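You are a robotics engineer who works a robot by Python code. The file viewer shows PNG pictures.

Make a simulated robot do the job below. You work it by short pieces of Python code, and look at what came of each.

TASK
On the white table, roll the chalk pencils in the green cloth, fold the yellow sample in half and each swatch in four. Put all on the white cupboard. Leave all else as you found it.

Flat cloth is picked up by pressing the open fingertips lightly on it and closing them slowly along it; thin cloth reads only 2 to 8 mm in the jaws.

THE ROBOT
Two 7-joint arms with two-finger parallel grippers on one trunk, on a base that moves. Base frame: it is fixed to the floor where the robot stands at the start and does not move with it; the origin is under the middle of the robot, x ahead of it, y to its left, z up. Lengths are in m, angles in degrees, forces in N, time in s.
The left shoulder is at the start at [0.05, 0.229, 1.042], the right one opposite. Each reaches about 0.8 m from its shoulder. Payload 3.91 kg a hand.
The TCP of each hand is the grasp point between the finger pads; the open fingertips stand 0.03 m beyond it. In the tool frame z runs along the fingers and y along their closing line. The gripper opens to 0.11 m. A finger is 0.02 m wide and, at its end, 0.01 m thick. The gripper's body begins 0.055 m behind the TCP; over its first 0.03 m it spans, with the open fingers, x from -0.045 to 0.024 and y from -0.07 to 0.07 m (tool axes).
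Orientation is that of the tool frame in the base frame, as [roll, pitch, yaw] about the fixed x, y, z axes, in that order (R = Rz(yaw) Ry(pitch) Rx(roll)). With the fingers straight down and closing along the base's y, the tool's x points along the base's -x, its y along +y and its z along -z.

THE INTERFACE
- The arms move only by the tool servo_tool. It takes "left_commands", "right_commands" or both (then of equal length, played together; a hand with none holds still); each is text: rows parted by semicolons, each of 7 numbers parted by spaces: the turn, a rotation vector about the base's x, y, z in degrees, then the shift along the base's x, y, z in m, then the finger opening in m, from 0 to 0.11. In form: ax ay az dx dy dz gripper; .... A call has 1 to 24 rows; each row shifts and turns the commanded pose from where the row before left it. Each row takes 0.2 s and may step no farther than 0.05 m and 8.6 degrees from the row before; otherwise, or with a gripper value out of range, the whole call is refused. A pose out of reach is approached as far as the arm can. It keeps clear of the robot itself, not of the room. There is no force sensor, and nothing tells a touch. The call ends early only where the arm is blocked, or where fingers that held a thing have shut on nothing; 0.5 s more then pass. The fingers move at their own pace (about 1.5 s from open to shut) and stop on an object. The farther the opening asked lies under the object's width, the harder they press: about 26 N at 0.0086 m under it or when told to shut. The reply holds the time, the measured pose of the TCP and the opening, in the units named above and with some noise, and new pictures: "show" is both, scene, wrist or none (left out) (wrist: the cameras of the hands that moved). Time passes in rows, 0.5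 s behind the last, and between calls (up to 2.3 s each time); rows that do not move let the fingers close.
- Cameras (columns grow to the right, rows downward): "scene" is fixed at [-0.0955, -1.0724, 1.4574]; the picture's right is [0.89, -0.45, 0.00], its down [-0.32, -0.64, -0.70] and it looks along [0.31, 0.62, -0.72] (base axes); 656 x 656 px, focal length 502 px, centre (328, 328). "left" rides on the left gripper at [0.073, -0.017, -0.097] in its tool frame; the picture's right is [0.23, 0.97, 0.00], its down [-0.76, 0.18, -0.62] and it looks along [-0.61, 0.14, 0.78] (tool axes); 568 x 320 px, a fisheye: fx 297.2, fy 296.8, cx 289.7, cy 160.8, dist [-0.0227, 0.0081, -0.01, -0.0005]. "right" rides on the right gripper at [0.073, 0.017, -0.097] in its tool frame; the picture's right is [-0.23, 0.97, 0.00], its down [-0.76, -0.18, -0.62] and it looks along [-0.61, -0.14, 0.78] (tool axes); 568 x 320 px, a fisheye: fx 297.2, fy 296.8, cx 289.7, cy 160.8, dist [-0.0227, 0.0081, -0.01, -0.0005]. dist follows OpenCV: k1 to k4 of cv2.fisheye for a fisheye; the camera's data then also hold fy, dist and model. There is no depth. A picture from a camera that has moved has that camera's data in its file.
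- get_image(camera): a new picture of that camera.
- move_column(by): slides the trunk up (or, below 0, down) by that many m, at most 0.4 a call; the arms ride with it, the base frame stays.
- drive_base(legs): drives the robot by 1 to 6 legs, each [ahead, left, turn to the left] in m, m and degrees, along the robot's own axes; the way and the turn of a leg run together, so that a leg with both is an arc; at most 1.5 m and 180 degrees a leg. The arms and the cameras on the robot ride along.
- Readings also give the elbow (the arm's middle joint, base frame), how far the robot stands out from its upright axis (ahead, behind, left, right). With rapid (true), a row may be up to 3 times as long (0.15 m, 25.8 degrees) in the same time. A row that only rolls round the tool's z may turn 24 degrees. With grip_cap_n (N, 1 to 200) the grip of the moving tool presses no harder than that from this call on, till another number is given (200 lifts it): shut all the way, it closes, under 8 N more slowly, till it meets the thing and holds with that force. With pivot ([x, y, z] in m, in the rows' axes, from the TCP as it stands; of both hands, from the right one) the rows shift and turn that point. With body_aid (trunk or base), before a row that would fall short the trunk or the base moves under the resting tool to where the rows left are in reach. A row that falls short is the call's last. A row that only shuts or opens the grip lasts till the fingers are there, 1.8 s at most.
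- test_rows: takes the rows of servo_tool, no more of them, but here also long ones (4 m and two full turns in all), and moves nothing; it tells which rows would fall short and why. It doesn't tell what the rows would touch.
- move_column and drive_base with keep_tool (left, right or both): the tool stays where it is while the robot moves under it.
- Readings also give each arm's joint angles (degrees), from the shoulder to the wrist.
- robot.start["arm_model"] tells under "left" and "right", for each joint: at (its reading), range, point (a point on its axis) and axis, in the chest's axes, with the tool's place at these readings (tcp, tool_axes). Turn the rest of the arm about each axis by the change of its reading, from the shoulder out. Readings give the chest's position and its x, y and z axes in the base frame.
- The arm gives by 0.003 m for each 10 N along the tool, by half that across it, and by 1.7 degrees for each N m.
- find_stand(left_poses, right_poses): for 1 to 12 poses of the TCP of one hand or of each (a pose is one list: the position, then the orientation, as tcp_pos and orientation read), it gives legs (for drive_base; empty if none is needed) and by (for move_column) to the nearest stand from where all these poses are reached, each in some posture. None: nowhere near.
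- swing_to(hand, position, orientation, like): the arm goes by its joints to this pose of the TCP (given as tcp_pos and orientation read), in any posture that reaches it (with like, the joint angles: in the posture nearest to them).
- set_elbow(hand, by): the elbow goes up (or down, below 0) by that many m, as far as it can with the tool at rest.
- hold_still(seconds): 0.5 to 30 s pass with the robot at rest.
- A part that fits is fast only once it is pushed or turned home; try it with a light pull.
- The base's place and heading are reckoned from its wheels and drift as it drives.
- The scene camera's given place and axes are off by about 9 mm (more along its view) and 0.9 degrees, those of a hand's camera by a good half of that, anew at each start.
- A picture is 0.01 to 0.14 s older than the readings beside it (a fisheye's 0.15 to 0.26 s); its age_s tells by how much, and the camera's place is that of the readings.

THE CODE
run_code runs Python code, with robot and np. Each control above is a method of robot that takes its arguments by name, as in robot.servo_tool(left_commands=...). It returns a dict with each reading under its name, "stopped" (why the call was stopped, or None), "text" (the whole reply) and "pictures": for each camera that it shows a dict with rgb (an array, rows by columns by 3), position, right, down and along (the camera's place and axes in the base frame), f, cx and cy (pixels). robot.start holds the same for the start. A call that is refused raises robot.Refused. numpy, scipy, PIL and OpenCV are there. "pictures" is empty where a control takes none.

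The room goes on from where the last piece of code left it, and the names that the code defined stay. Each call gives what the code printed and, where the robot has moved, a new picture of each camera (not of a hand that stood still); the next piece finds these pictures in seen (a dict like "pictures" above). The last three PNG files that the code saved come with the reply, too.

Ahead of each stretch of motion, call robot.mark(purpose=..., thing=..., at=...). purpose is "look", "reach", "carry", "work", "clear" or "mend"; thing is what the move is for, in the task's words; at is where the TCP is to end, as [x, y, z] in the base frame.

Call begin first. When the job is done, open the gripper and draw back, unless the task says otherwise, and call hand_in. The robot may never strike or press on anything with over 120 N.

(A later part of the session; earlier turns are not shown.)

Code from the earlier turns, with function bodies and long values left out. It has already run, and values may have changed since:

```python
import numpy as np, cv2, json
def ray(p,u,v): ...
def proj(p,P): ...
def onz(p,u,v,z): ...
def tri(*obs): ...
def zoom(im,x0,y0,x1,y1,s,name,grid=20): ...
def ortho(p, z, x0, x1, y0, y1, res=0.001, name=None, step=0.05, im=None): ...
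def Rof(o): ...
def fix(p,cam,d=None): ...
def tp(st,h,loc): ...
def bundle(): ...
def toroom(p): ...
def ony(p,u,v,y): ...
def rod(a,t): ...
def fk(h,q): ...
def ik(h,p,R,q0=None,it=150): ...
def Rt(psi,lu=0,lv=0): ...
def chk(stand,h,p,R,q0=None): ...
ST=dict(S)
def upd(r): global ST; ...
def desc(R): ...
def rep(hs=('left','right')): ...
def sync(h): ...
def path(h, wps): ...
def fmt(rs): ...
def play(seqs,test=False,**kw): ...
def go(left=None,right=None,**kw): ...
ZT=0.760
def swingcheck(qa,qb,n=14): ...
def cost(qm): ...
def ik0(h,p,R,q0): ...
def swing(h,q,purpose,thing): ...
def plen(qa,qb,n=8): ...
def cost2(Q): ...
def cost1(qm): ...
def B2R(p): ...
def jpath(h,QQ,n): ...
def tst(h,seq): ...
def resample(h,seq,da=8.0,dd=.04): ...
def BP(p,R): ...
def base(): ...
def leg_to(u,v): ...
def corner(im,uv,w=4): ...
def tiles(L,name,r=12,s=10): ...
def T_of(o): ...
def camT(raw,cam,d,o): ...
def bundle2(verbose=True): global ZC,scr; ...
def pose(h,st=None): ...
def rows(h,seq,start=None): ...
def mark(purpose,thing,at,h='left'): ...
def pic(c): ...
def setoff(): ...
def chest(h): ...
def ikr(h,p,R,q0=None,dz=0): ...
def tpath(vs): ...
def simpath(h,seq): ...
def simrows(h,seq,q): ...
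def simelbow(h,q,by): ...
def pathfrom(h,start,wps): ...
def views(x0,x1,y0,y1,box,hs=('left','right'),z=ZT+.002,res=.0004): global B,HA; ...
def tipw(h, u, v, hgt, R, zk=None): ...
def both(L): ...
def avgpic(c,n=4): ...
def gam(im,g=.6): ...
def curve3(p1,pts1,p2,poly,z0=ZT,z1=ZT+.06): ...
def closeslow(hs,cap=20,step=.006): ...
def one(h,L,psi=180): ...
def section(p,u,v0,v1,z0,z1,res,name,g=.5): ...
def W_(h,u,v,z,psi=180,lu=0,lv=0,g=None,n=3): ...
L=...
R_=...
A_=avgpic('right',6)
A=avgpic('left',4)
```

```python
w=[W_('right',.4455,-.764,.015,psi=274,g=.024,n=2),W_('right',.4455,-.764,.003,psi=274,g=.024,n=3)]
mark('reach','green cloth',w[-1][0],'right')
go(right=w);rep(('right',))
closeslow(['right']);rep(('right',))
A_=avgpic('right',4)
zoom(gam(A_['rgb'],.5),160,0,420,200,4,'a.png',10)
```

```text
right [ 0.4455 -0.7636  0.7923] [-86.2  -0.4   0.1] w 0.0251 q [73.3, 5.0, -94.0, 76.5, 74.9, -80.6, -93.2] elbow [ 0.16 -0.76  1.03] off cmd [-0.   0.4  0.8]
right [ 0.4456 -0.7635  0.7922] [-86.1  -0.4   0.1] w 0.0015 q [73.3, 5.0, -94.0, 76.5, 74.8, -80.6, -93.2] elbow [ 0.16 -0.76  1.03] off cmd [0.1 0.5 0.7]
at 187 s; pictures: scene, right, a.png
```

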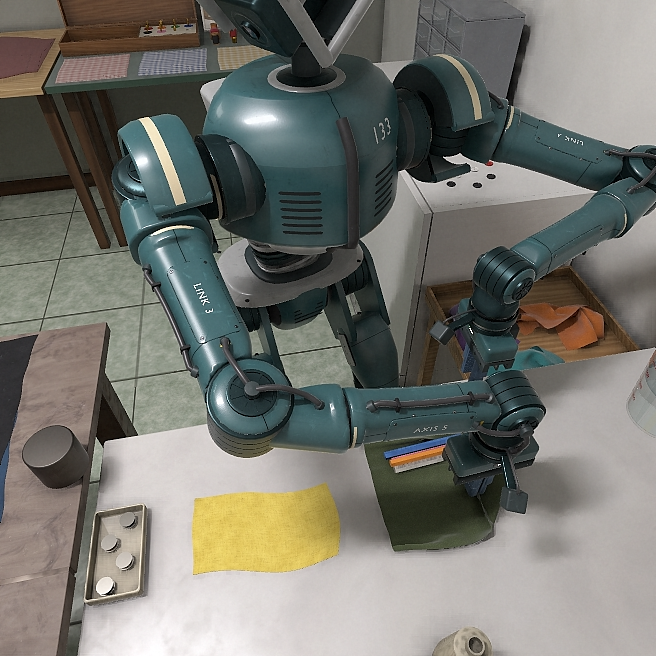

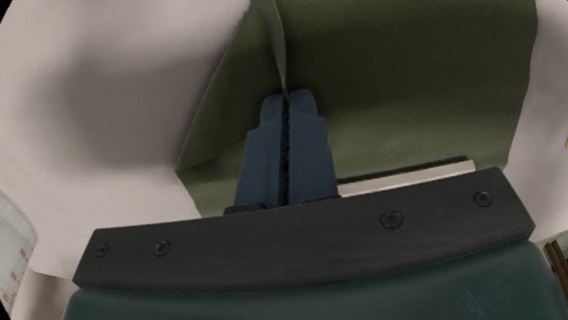

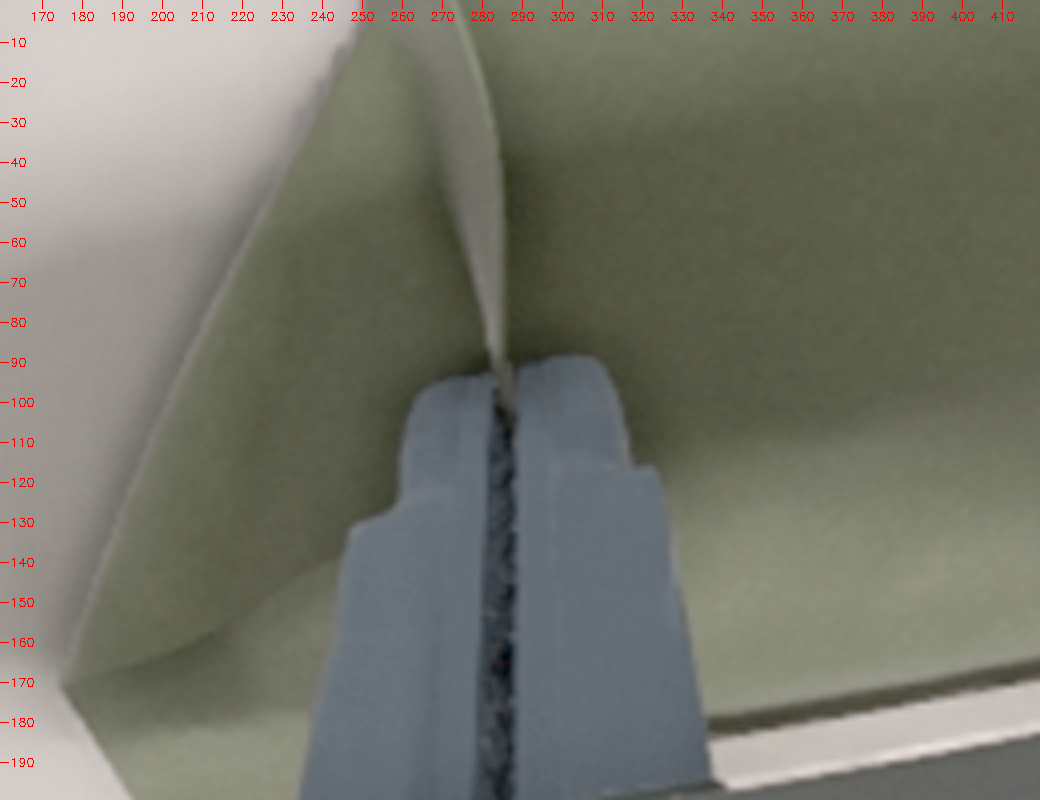

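```python
w=[W_('right',.456,-.772,.018,psi=258,n=2),W_('right',.478,-.79,.028,psi=226,lu=-6,lv=-2,n=4),W_('right',.50,-.81,.02,psi=196,lu=-12,lv=-4,n=4),W_('right',.509,-.823,.008,psi=180,lu=-14,lv=-6,n=3)]
go(right=w,test=True)
S=simrows('right',path('right',w),np.array(ST['right_joint angles']))
for q,e,el in S[::3]+[S[-1]]: print(np.round(q),np.round(e,4),np.round(el,2))
```

```text
every row is in reach
[ 74.   4. -93.  75.  75. -82. -86.] 0.0 [ 0.15 -0.75  1.04]
[ 73.   3. -89.  70.  76. -82. -67.] 0.0 [ 0.16 -0.74  1.04]
[ 72.   2. -85.  66.  76. -79. -48.] 0.0 [ 0.16 -0.74  1.03]
[ 70.   1. -82.  60.  76. -76. -31.] 0.0 [ 0.17 -0.74  1.02]
[ 68.  -2. -80.  52.  77. -74. -22.] 0.0 [ 0.18 -0.73  1.01]
[ 68.  -2. -80.  52.  77. -74. -22.] 0.0 [ 0.18 -0.73  1.01]
at 187 s; pictures: scene
```

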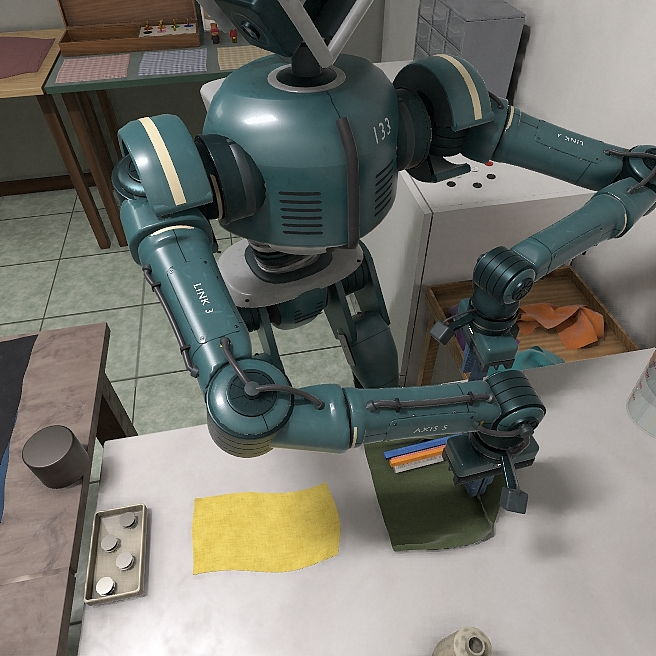

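```python
mark('work','green cloth',w[-1][0],'right')
go(right=w,left=[(None,None,None,8),W_('left',.512,-.66,.04,g=.02,n=5)])
rep()
A_=avgpic('right',4);A=avgpic('left',4)
zoom(gam(A['rgb'],.55),0,0,340,200,3,'a.png',20)
zoom(gam(A_['rgb'],.55),260,0,568,220,4,'b.png',20)
```

```text
left [ 0.5123 -0.6592  0.8334] [180.   -0.   -0.1] w 0.0194 q [76.0, 42.9, -93.7, 118.1, -105.3, 83.4, -31.0] elbow [ 0.77 -0.5   1.06] off cmd [0.3 0.8 1.2]
right [ 0.502  -0.826   0.7961] [179.9 -14.1  -6.1] w 0.0015 q [67.8, -1.9, -78.4, 52.2, 75.8, -74.6, -21.7] elbow [ 0.19 -0.74  1.01] off cmd [0.3 0.1 0.7]
at 190 s; pictures: scene, right, left, a.png, b.png
```

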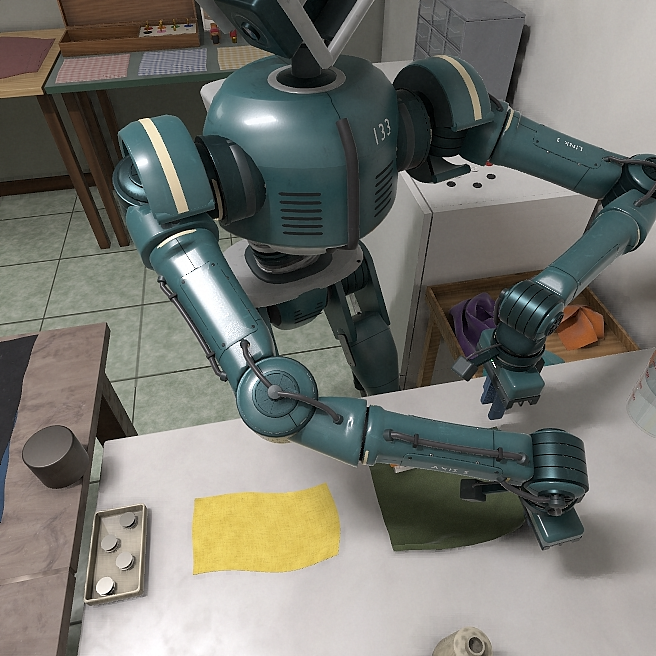

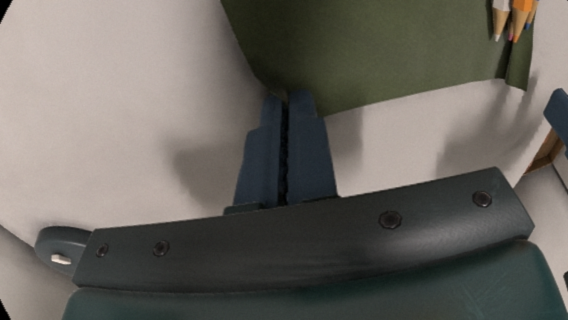

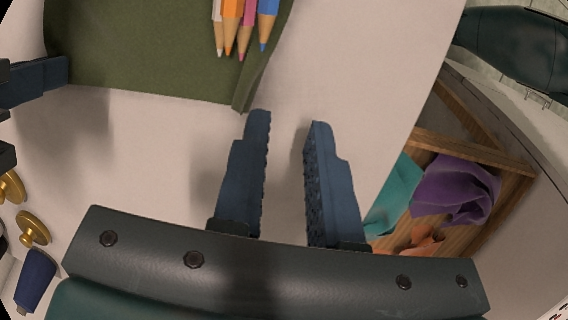

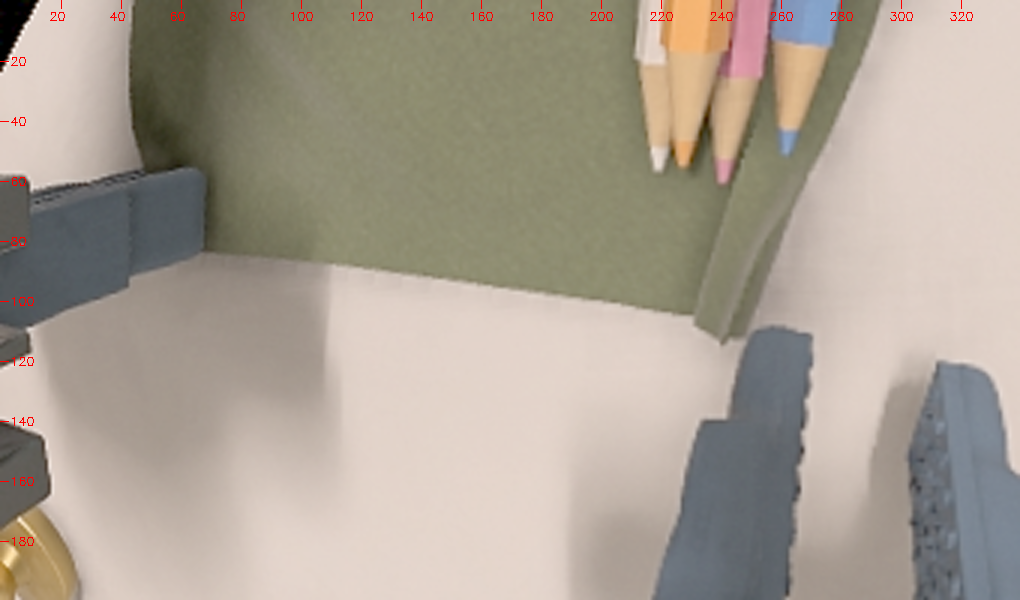

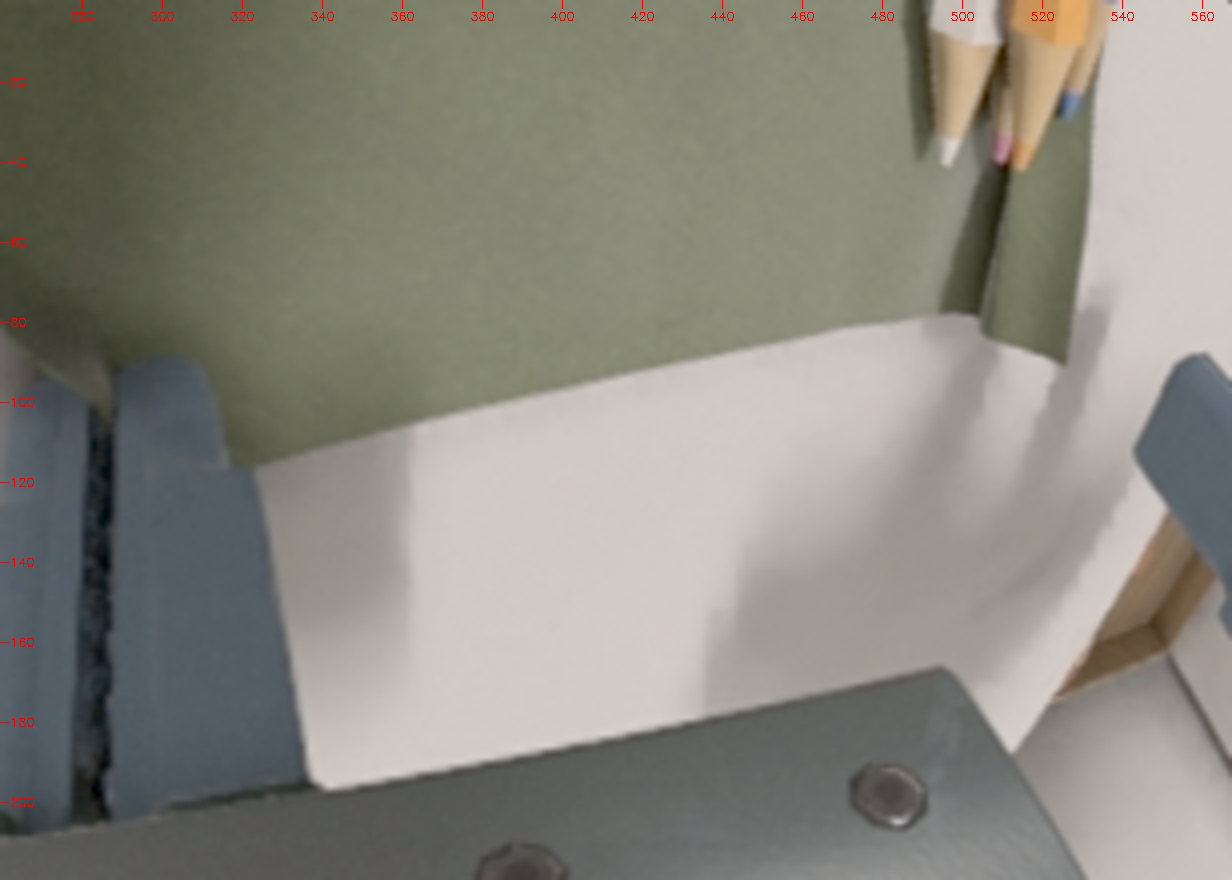

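```python
print('lip',tri((A,240.5,114.5),(A_,526,90.5)))
print('fold',tri((A,231.5,108),(A_,505,82.5)))
print('white tip',tri((A,219,56),(A_,496,41)),'orange',tri((A,227,55),(A_,514.5,42)),'pink',tri((A,240.5,61),(A_,509.5,40)),'blue',tri((A,262,51),(A_,527,29)))
for px in[(250,85),(262,68),(272,53),(285,20)]: print(px,onz(A,*px,.772))
```

```text
lip (array([ 0.5175, -0.6841,  0.7851]), [0.0009541244582990183, 0.0009541244582991664])
fold (array([ 0.5215, -0.6909,  0.772 ]), [0.0011921242684896501, 0.0011921242684897828])
white tip (array([ 0.4923, -0.7036,  0.7667]), [0.0005925389285614624, 0.0005925389285614755]) orange (array([ 0.4877, -0.6977,  0.7756]), [0.0007015135693897944, 0.000701513569390002]) pink (array([ 0.4935, -0.6908,  0.7657]), [0.0006663072261316046, 0.0006663072261315799]) blue (array([ 0.4845, -0.6797,  0.7681]), [0.0004201255914244875, 0.00042012559142441837])
(250, 85) [ 0.5055 -0.6826  0.772 ]
(262, 68) [ 0.4937 -0.6778  0.772 ]
(272, 53) [ 0.4838 -0.6741  0.772 ]
(285, 20) [ 0.4638 -0.6714  0.772 ]
at 190 s; pictures: none, as the robot has not moved
```

```python
w=[W_('left',.509,-.681,.032,lv=8,g=.02,n=2),W_('left',.509,-.6835,.0125,lv=8,g=.02,n=3)]
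mark('reach','green cloth',w[-1][0])
go(left=w);closeslow(['left']);rep()
A_=avgpic('right',4);A=avgpic('left',4)
zoom(gam(A['rgb'],.55),0,0,340,200,3,'a.png',20)
zoom(gam(A_['rgb'],.55),400,0,568,140,7,'b.png',20)
```

```text
left [ 0.5091 -0.6783  0.8048] [-179.9   -0.3    7.9] w 0.0019 q [73.3, 42.2, -96.9, 117.4, -116.8, 76.4, -28.1] elbow [ 0.77 -0.5   1.05] off cmd [0.1 1.  0.4]
right [ 0.5018 -0.8259  0.7956] [-179.9  -14.1   -6. ] w 0.0015 q [67.7, -2.0, -78.5, 52.1, 75.7, -74.5, -21.9] elbow [ 0.19 -0.74  1.01] off cmd [0.  0.2 0.2]
at 192 s; pictures: scene, left, a.png, b.png
```

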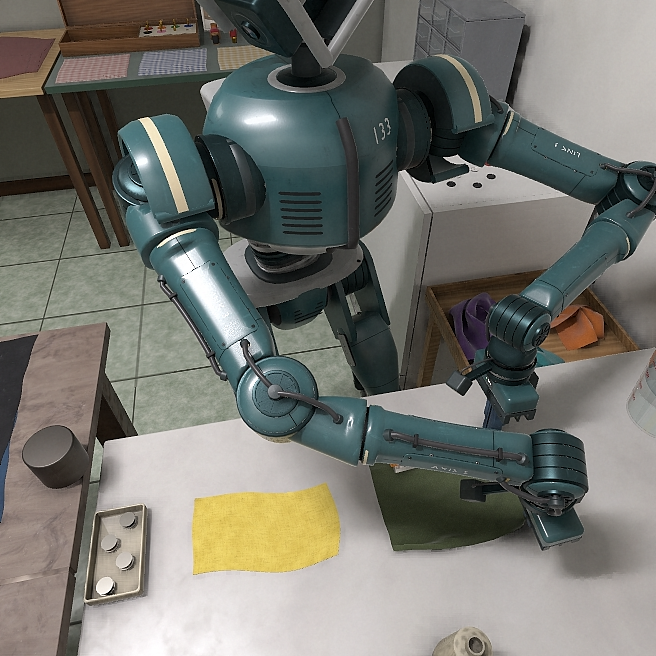

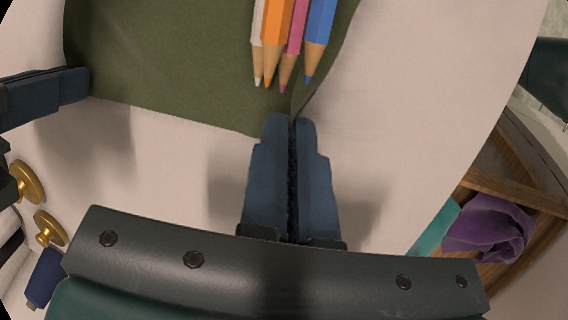

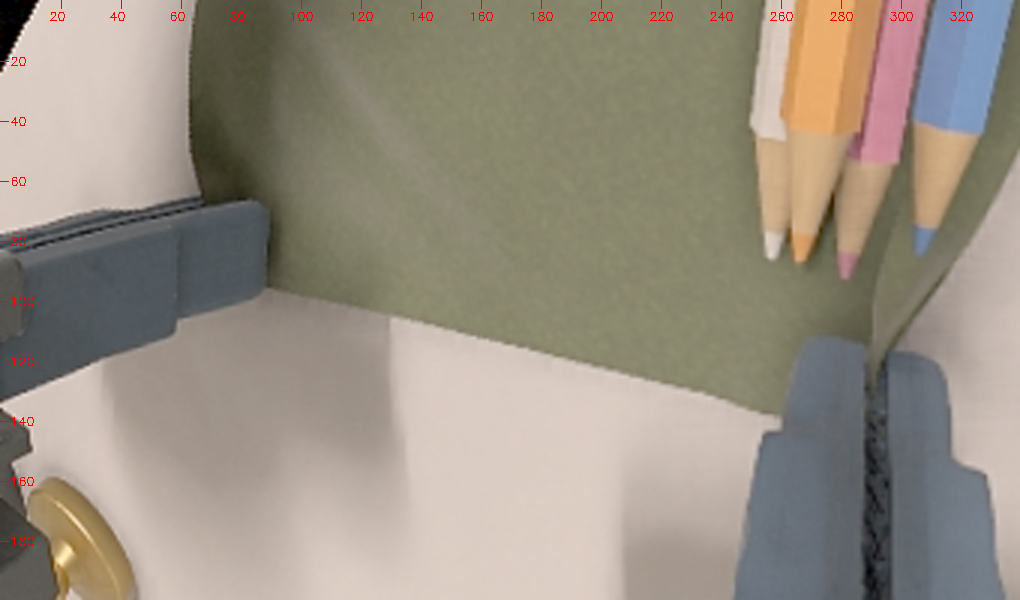

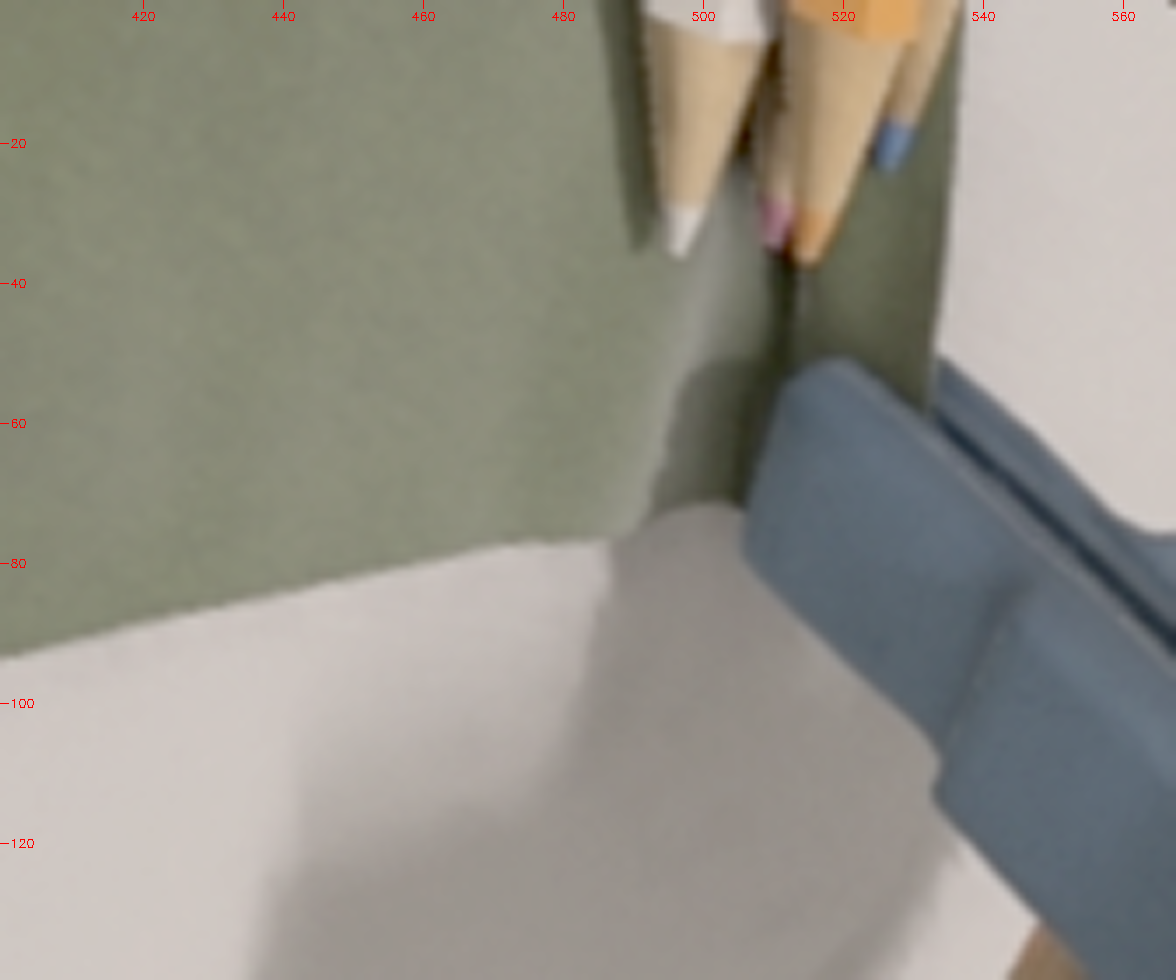

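```python
w=[W_('left',.510,-.675,.018,lv=6,n=2),W_('left',.511,-.659,.018,lv=0,n=4)]
mark('work','green cloth',w[-1][0])
go(left=w,right=[W_('right',.510,-.829,.008,lu=-14,lv=-6,n=6)]);rep()
A_=avgpic('right',4);A=avgpic('left',4)
zoom(gam(A['rgb'],.55),0,0,340,200,3,'a.png',20)
zoom(gam(A_['rgb'],.55),260,0,568,220,4,'b.png',20)
```

```text
left [ 0.5117 -0.6625  0.8124] [180.   -0.2   1.1] w 0.0023 q [74.4, 42.2, -96.0, 116.7, -109.0, 80.3, -30.6] elbow [ 0.77 -0.5   1.06] off cmd [ 0.7 -3.5  2.2]
right [ 0.5044 -0.8267  0.7959] [-179.6  -14.    -6.8] w 0.0015 q [67.8, -2.9, -78.1, 50.1, 76.4, -74.8, -23.3] elbow [ 0.19 -0.74  1.01] off cmd [1.7 5.4 0.5]
at 194 s; pictures: scene, left, a.png, b.png
```

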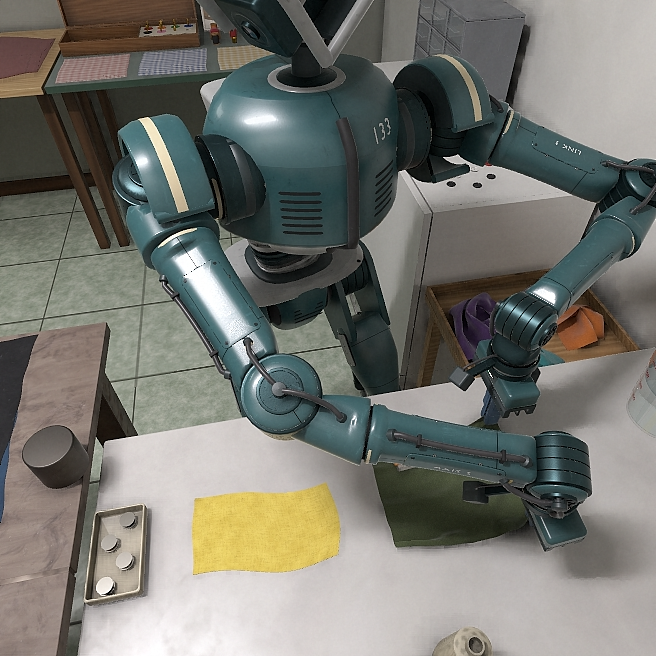

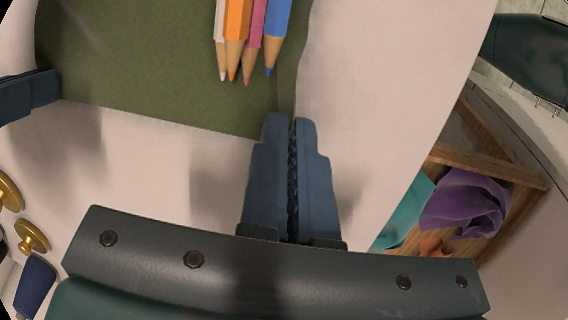

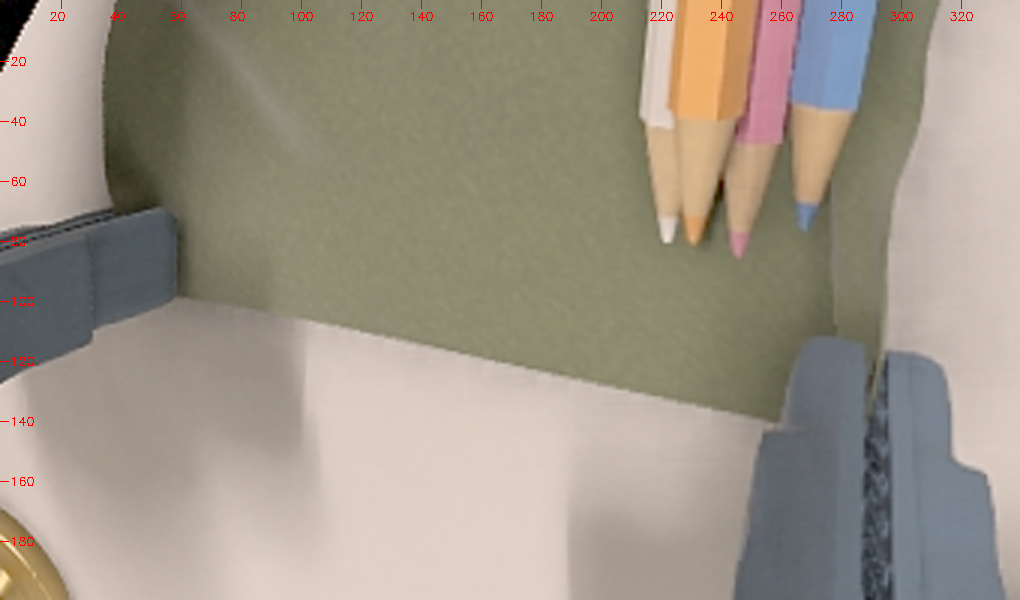

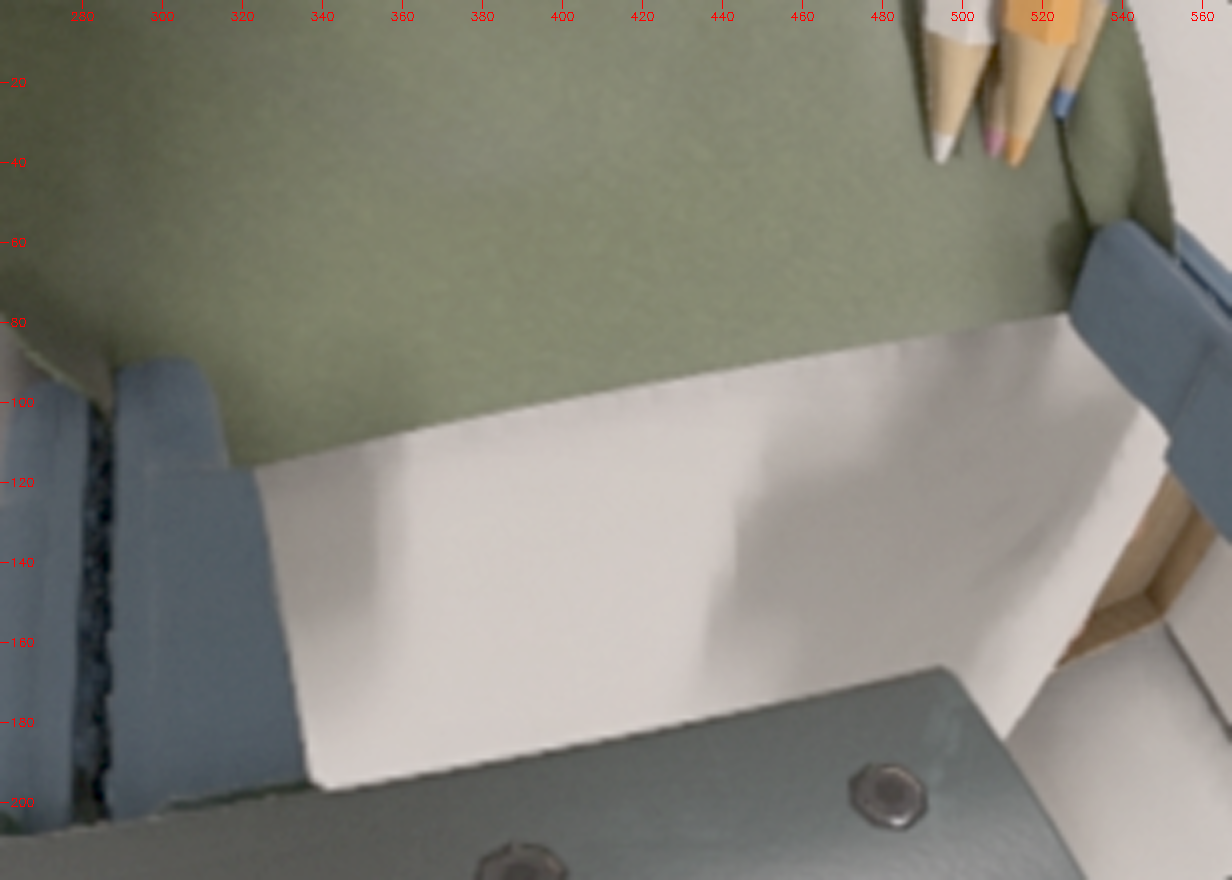

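```python
A_=avgpic('right',6);A=avgpic('left',6);B=avgpic('scene',4)
zoom(gam(A['rgb'],.55),230,0,340,160,7,'a.png',10)
zoom(gam(A_['rgb'],.55),480,0,568,110,10,'b.png',10)
zoom(gam(B['rgb'],.6),440,380,540,450,11,'c.png',10)
```

```text
at 194 s; pictures: a.png, b.png, c.png
```

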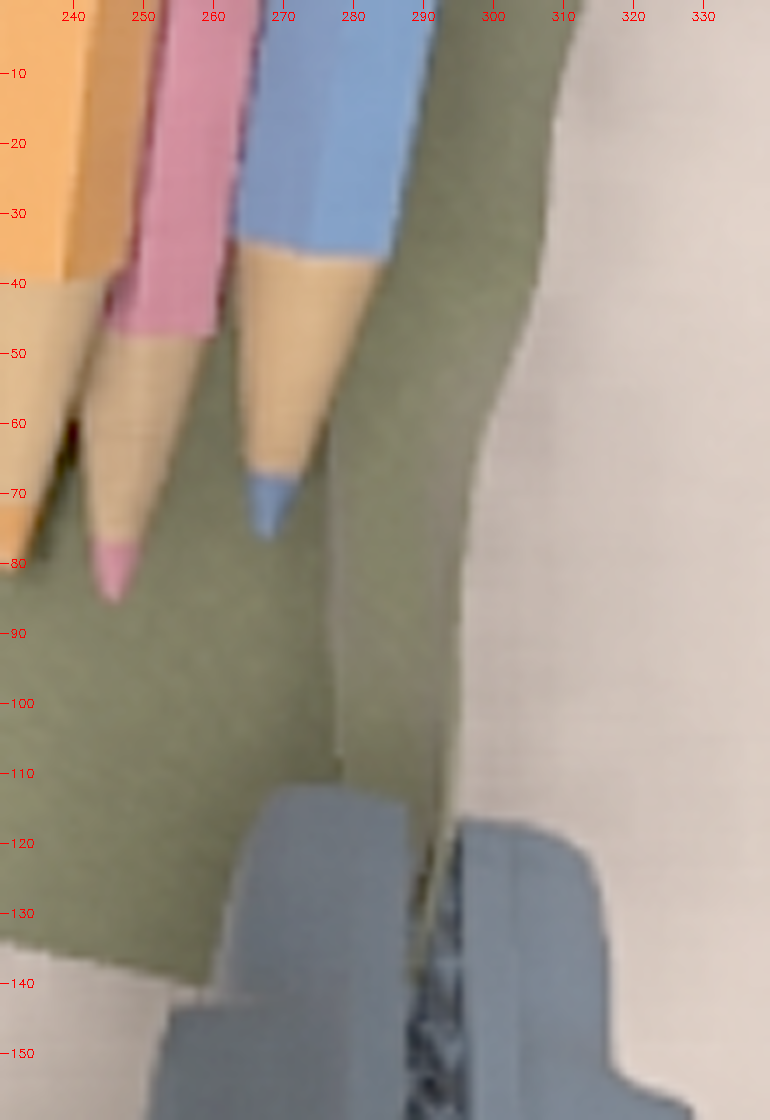

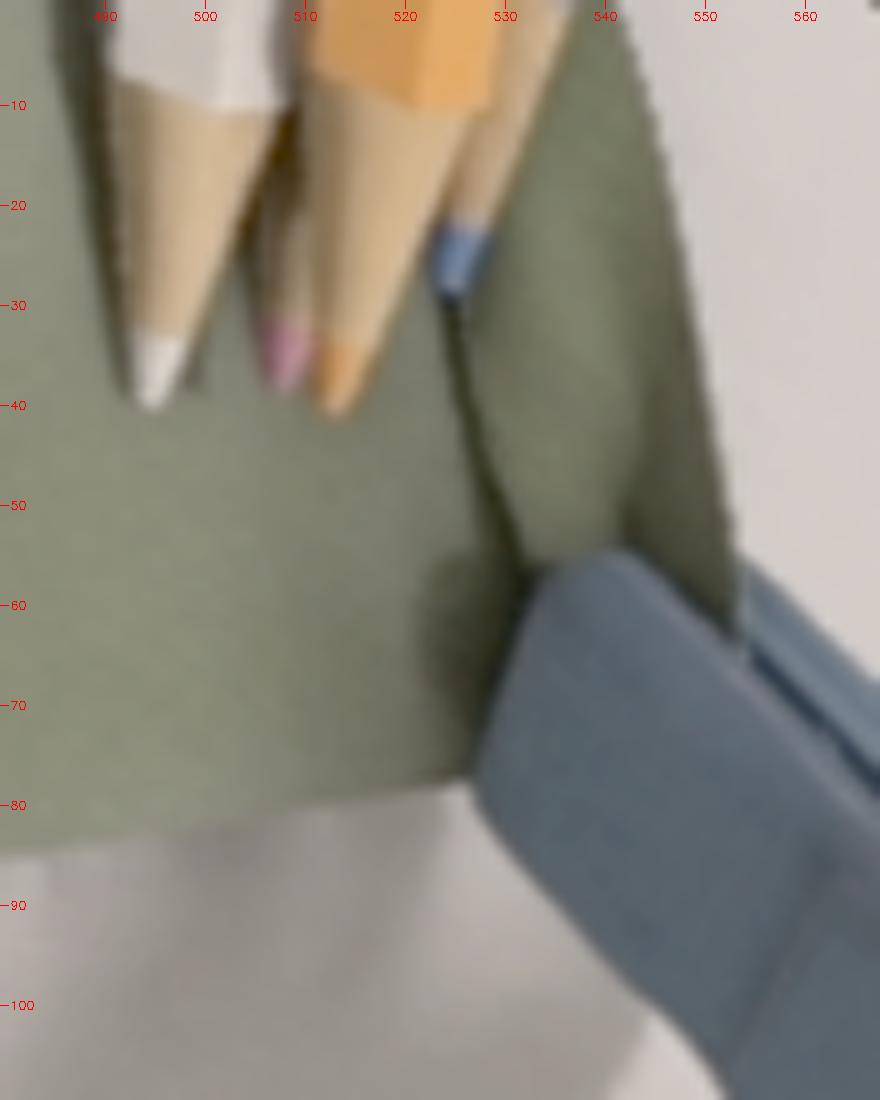

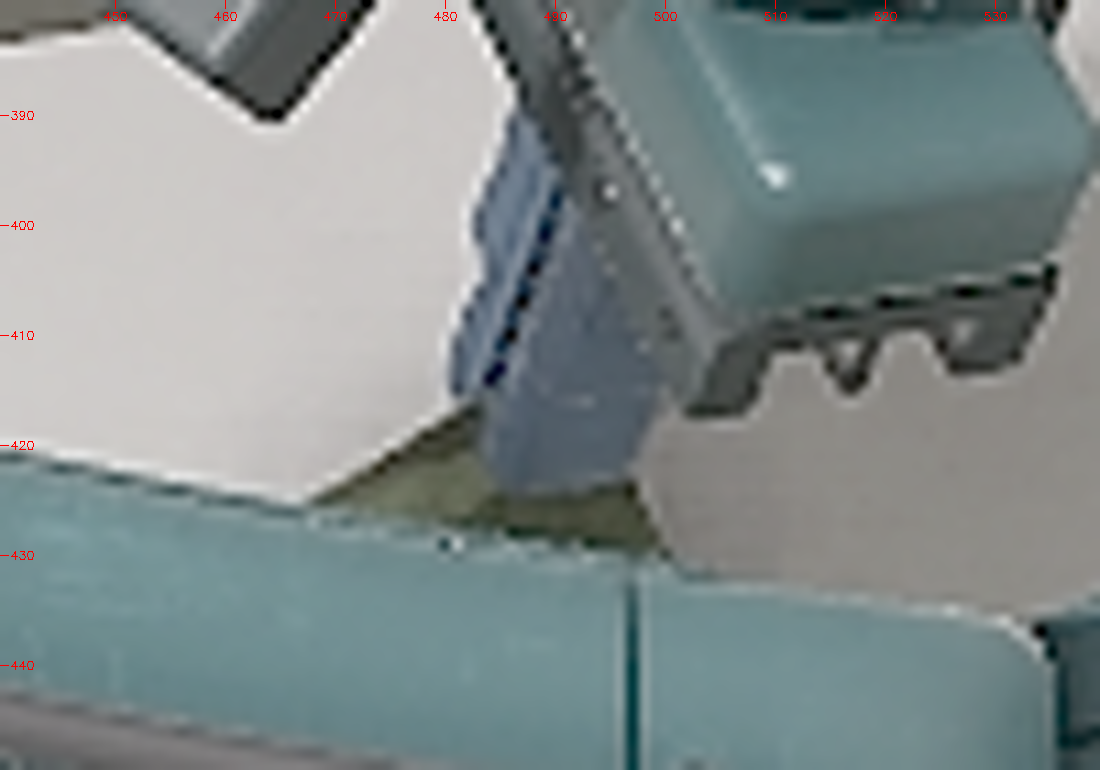

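```python
L=[W_('left',.511,-.665,.016,n=2)]
R_=[W_('right',.510,-.824,.005,lu=-14,lv=-6,n=2),W_('right',.510,-.824,.005,lu=-14,lv=-6,g=.016,n=1),W_('right',.506,-.826,.03,lu=-13,lv=-6,g=.016,n=2),W_('right',.41,-.81,.055,lu=-4,lv=-2,g=.02,n=4),W_('right',.33,-.735,.055,g=.02,n=4),W_('right',.322,-.655,.04,g=.02,n=4)]
go(left=L,right=R_,test=True)
S=simrows('right',path('right',R_),np.array(ST['right_joint angles']))
for q,e,el in S[::4]+[S[-1]]: print(np.round(q),np.round(e,4),np.round(el,2))
```

```text
every row is in reach
[ 68.  -3. -78.  50.  76. -74. -23.] 0.0 [ 0.19 -0.73  1.01]
[ 70.  -2. -78.  53.  77. -78. -21.] 0.0 [ 0.18 -0.73  1.02]
[ 72.  14. -81.  80.  74. -88.  -8.] 0.0 [ 0.1  -0.76  1.03]
[ 69.  27. -84. 108.  72. -93.   7.] 0.0 [ 0.03 -0.75  1.03]
[ 65.  25. -88. 121.  67. -94.  21.] 0.0 [ 0.04 -0.75  1.01]
[ 65.  25. -88. 121.  67. -94.  21.] 0.0 [ 0.04 -0.75  1.01]
at 194 s; pictures: scene
```

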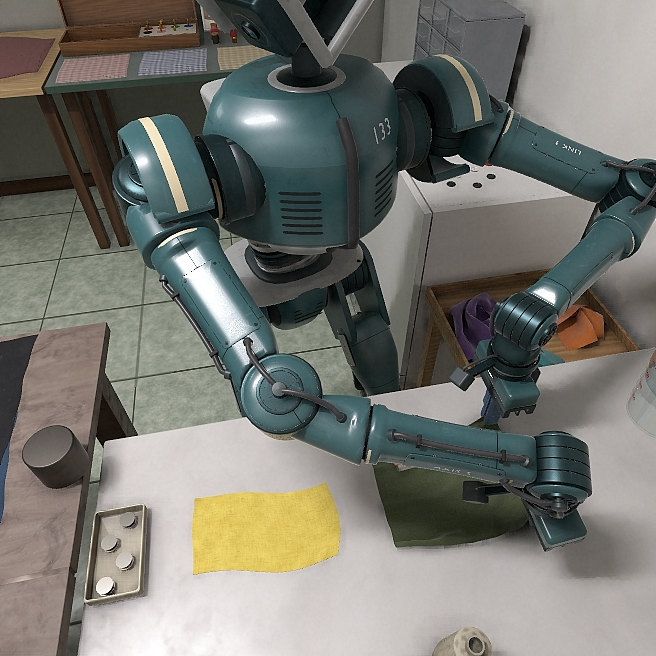

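```python
mark('reach','green cloth',R_[-1][0],'right')
go(left=L,right=R_);rep()
A_=avgpic('right',4);B=avgpic('scene',3)
ortho(A_,ZT+.003,.28,.48,-.80,-.60,.0002,'a.png',.01,im=gam(A_['rgb'],.55))
zoom(gam(A_['rgb'],.55),150,30,380,230,5,'b.png',10)
ortho(B,ZT+.002,.28,.58,-.87,-.62,.0003,'c.png',.02,im=gam(B['rgb'],.7))
```

```text
left [ 0.511  -0.6642  0.8088] [-179.9   -0.2    0.1] w 0.0019 q [74.3, 41.5, -96.0, 115.4, -108.1, 80.6, -31.3] elbow [ 0.76 -0.5   1.05] off cmd [-0.   0.8  0.6]
right [ 0.3218 -0.655   0.8288] [-179.9    0.2    0.2] w 0.0186 q [66.5, 25.2, -88.5, 120.6, 67.2, -93.6, 21.8] elbow [ 0.05 -0.76  1.01] off cmd [-0.2 -0.   0.3]
at 198 s; pictures: scene, right, left, a.png, b.png, c.png
```

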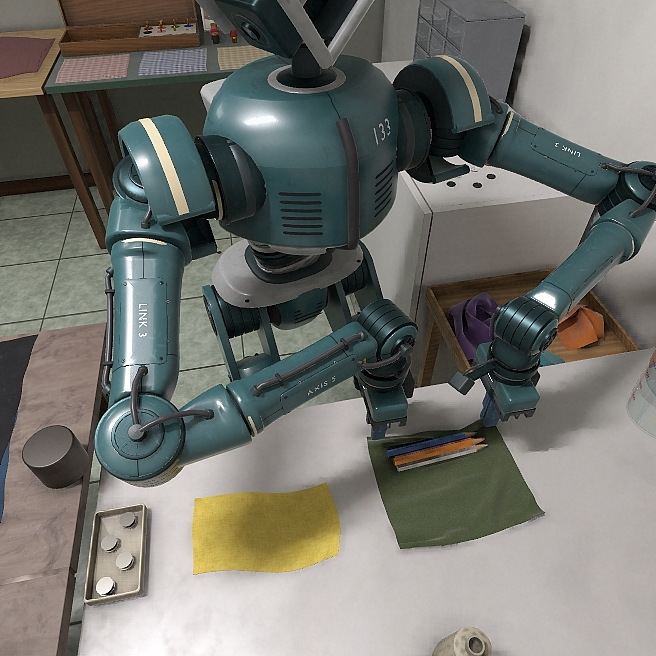

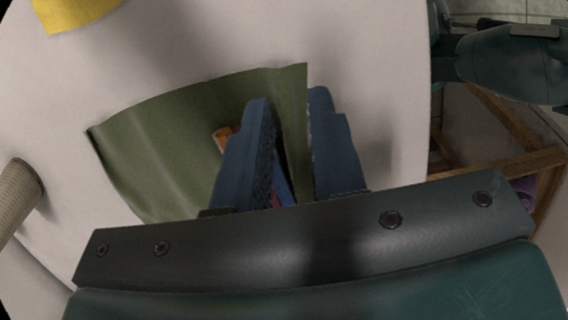

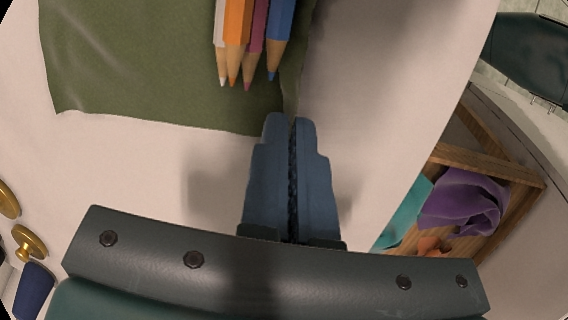

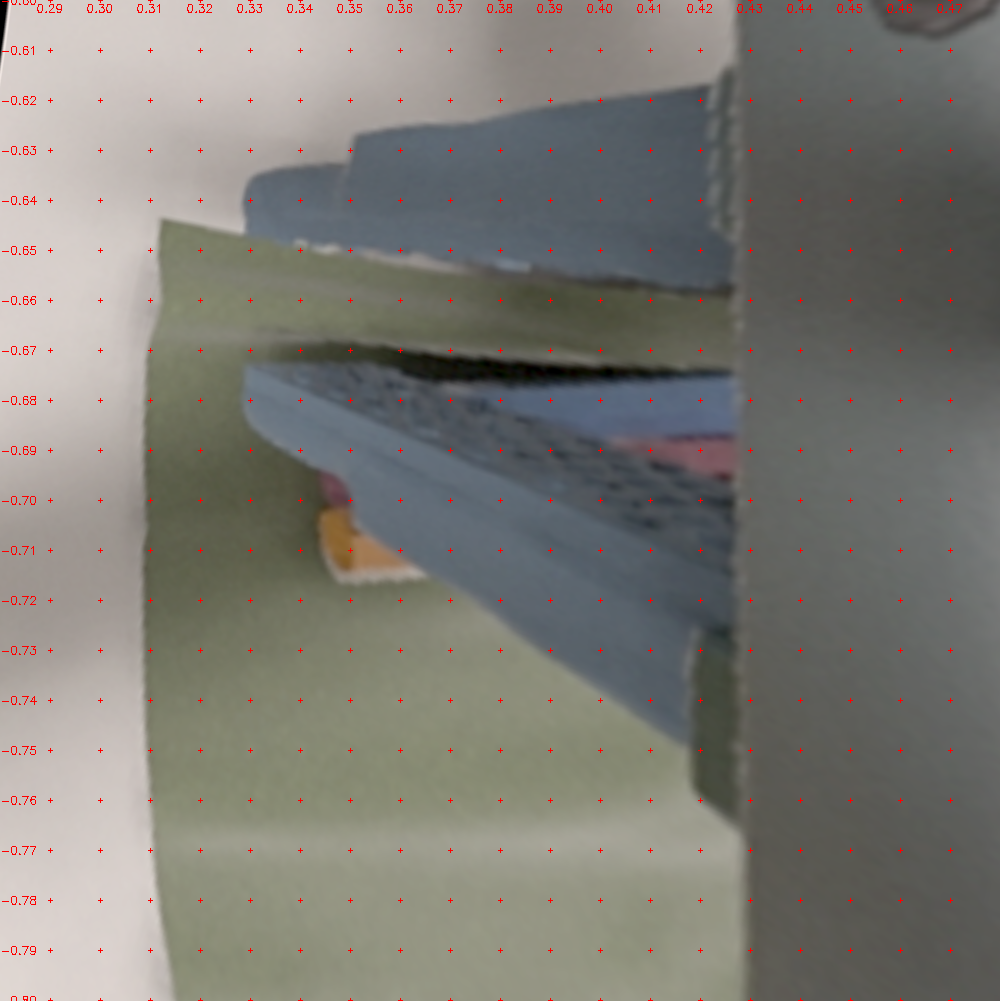

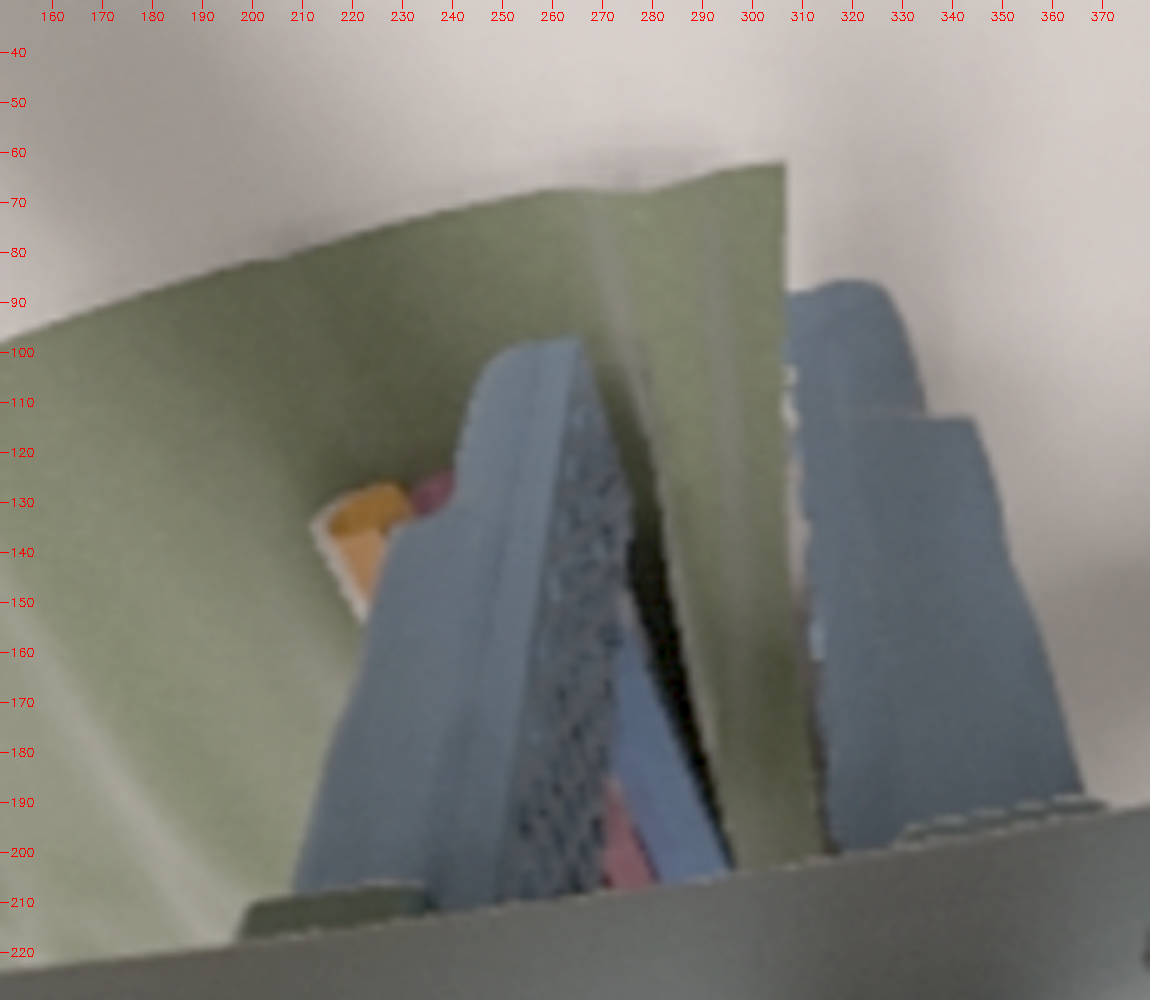

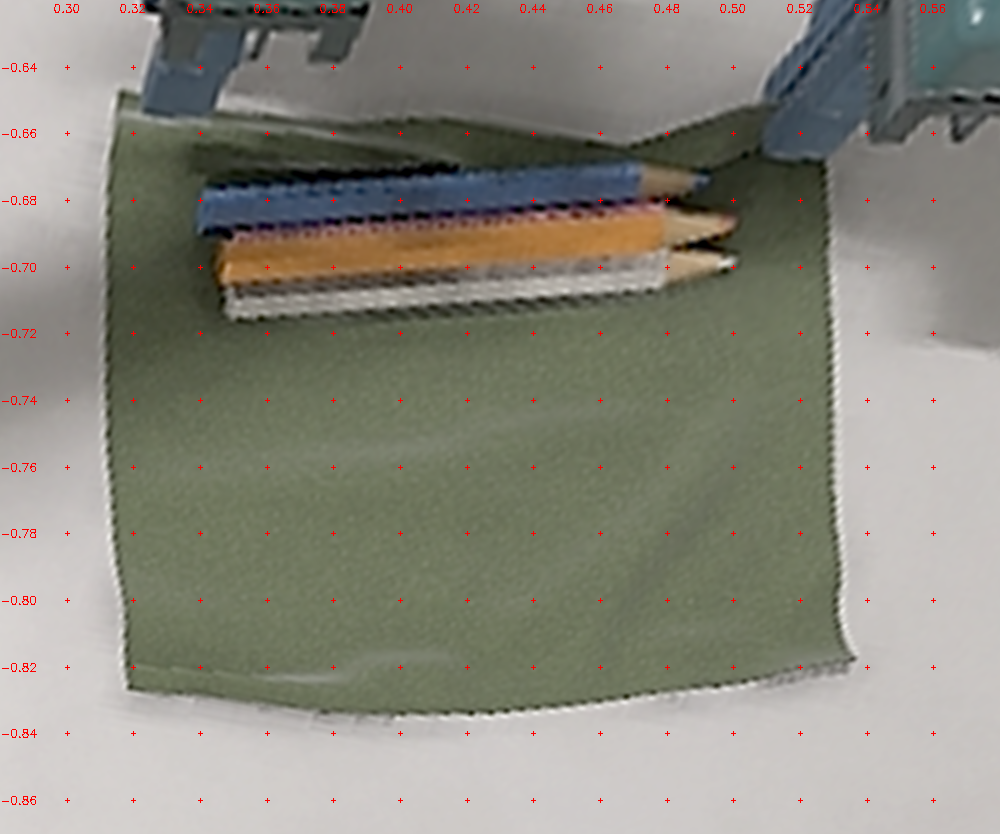

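```python
w=[W_('right',.322,-.652,.012,g=.02,n=2),W_('right',.322,-.652,-.0005,g=.02,n=3)]
mark('reach','green cloth',w[-1][0],'right')
go(right=w);rep(('right',));closeslow(['right']);rep()
A_=avgpic('right',4)
zoom(gam(A_['rgb'],.55),150,30,380,230,5,'b.png',10)
```

```text
right [ 0.3223 -0.6522  0.7914] [-179.9    0.1    0.3] w 0.0186 q [62.9, 25.0, -91.9, 117.8, 61.9, -90.0, 20.5] elbow [ 0.04 -0.75  0.99] off cmd [ 0.3 -0.2  3.4]
left [ 0.511  -0.664   0.8088] [-179.9   -0.2    0.1] w 0.0019 q [74.3, 41.4, -96.0, 115.4, -108.1, 80.6, -31.3] elbow [ 0.76 -0.5   1.05] off cmd [0.  1.  0.6]
right [ 0.3226 -0.6522  0.7915] [-179.7   -0.1    0.4] w 0.0019 q [62.9, 25.1, -91.9, 118.0, 61.6, -89.9, 20.5] elbow [ 0.04 -0.75  0.99] off cmd [ 0.6 -0.2  3.5]
at 201 s; pictures: scene, right, b.png
```

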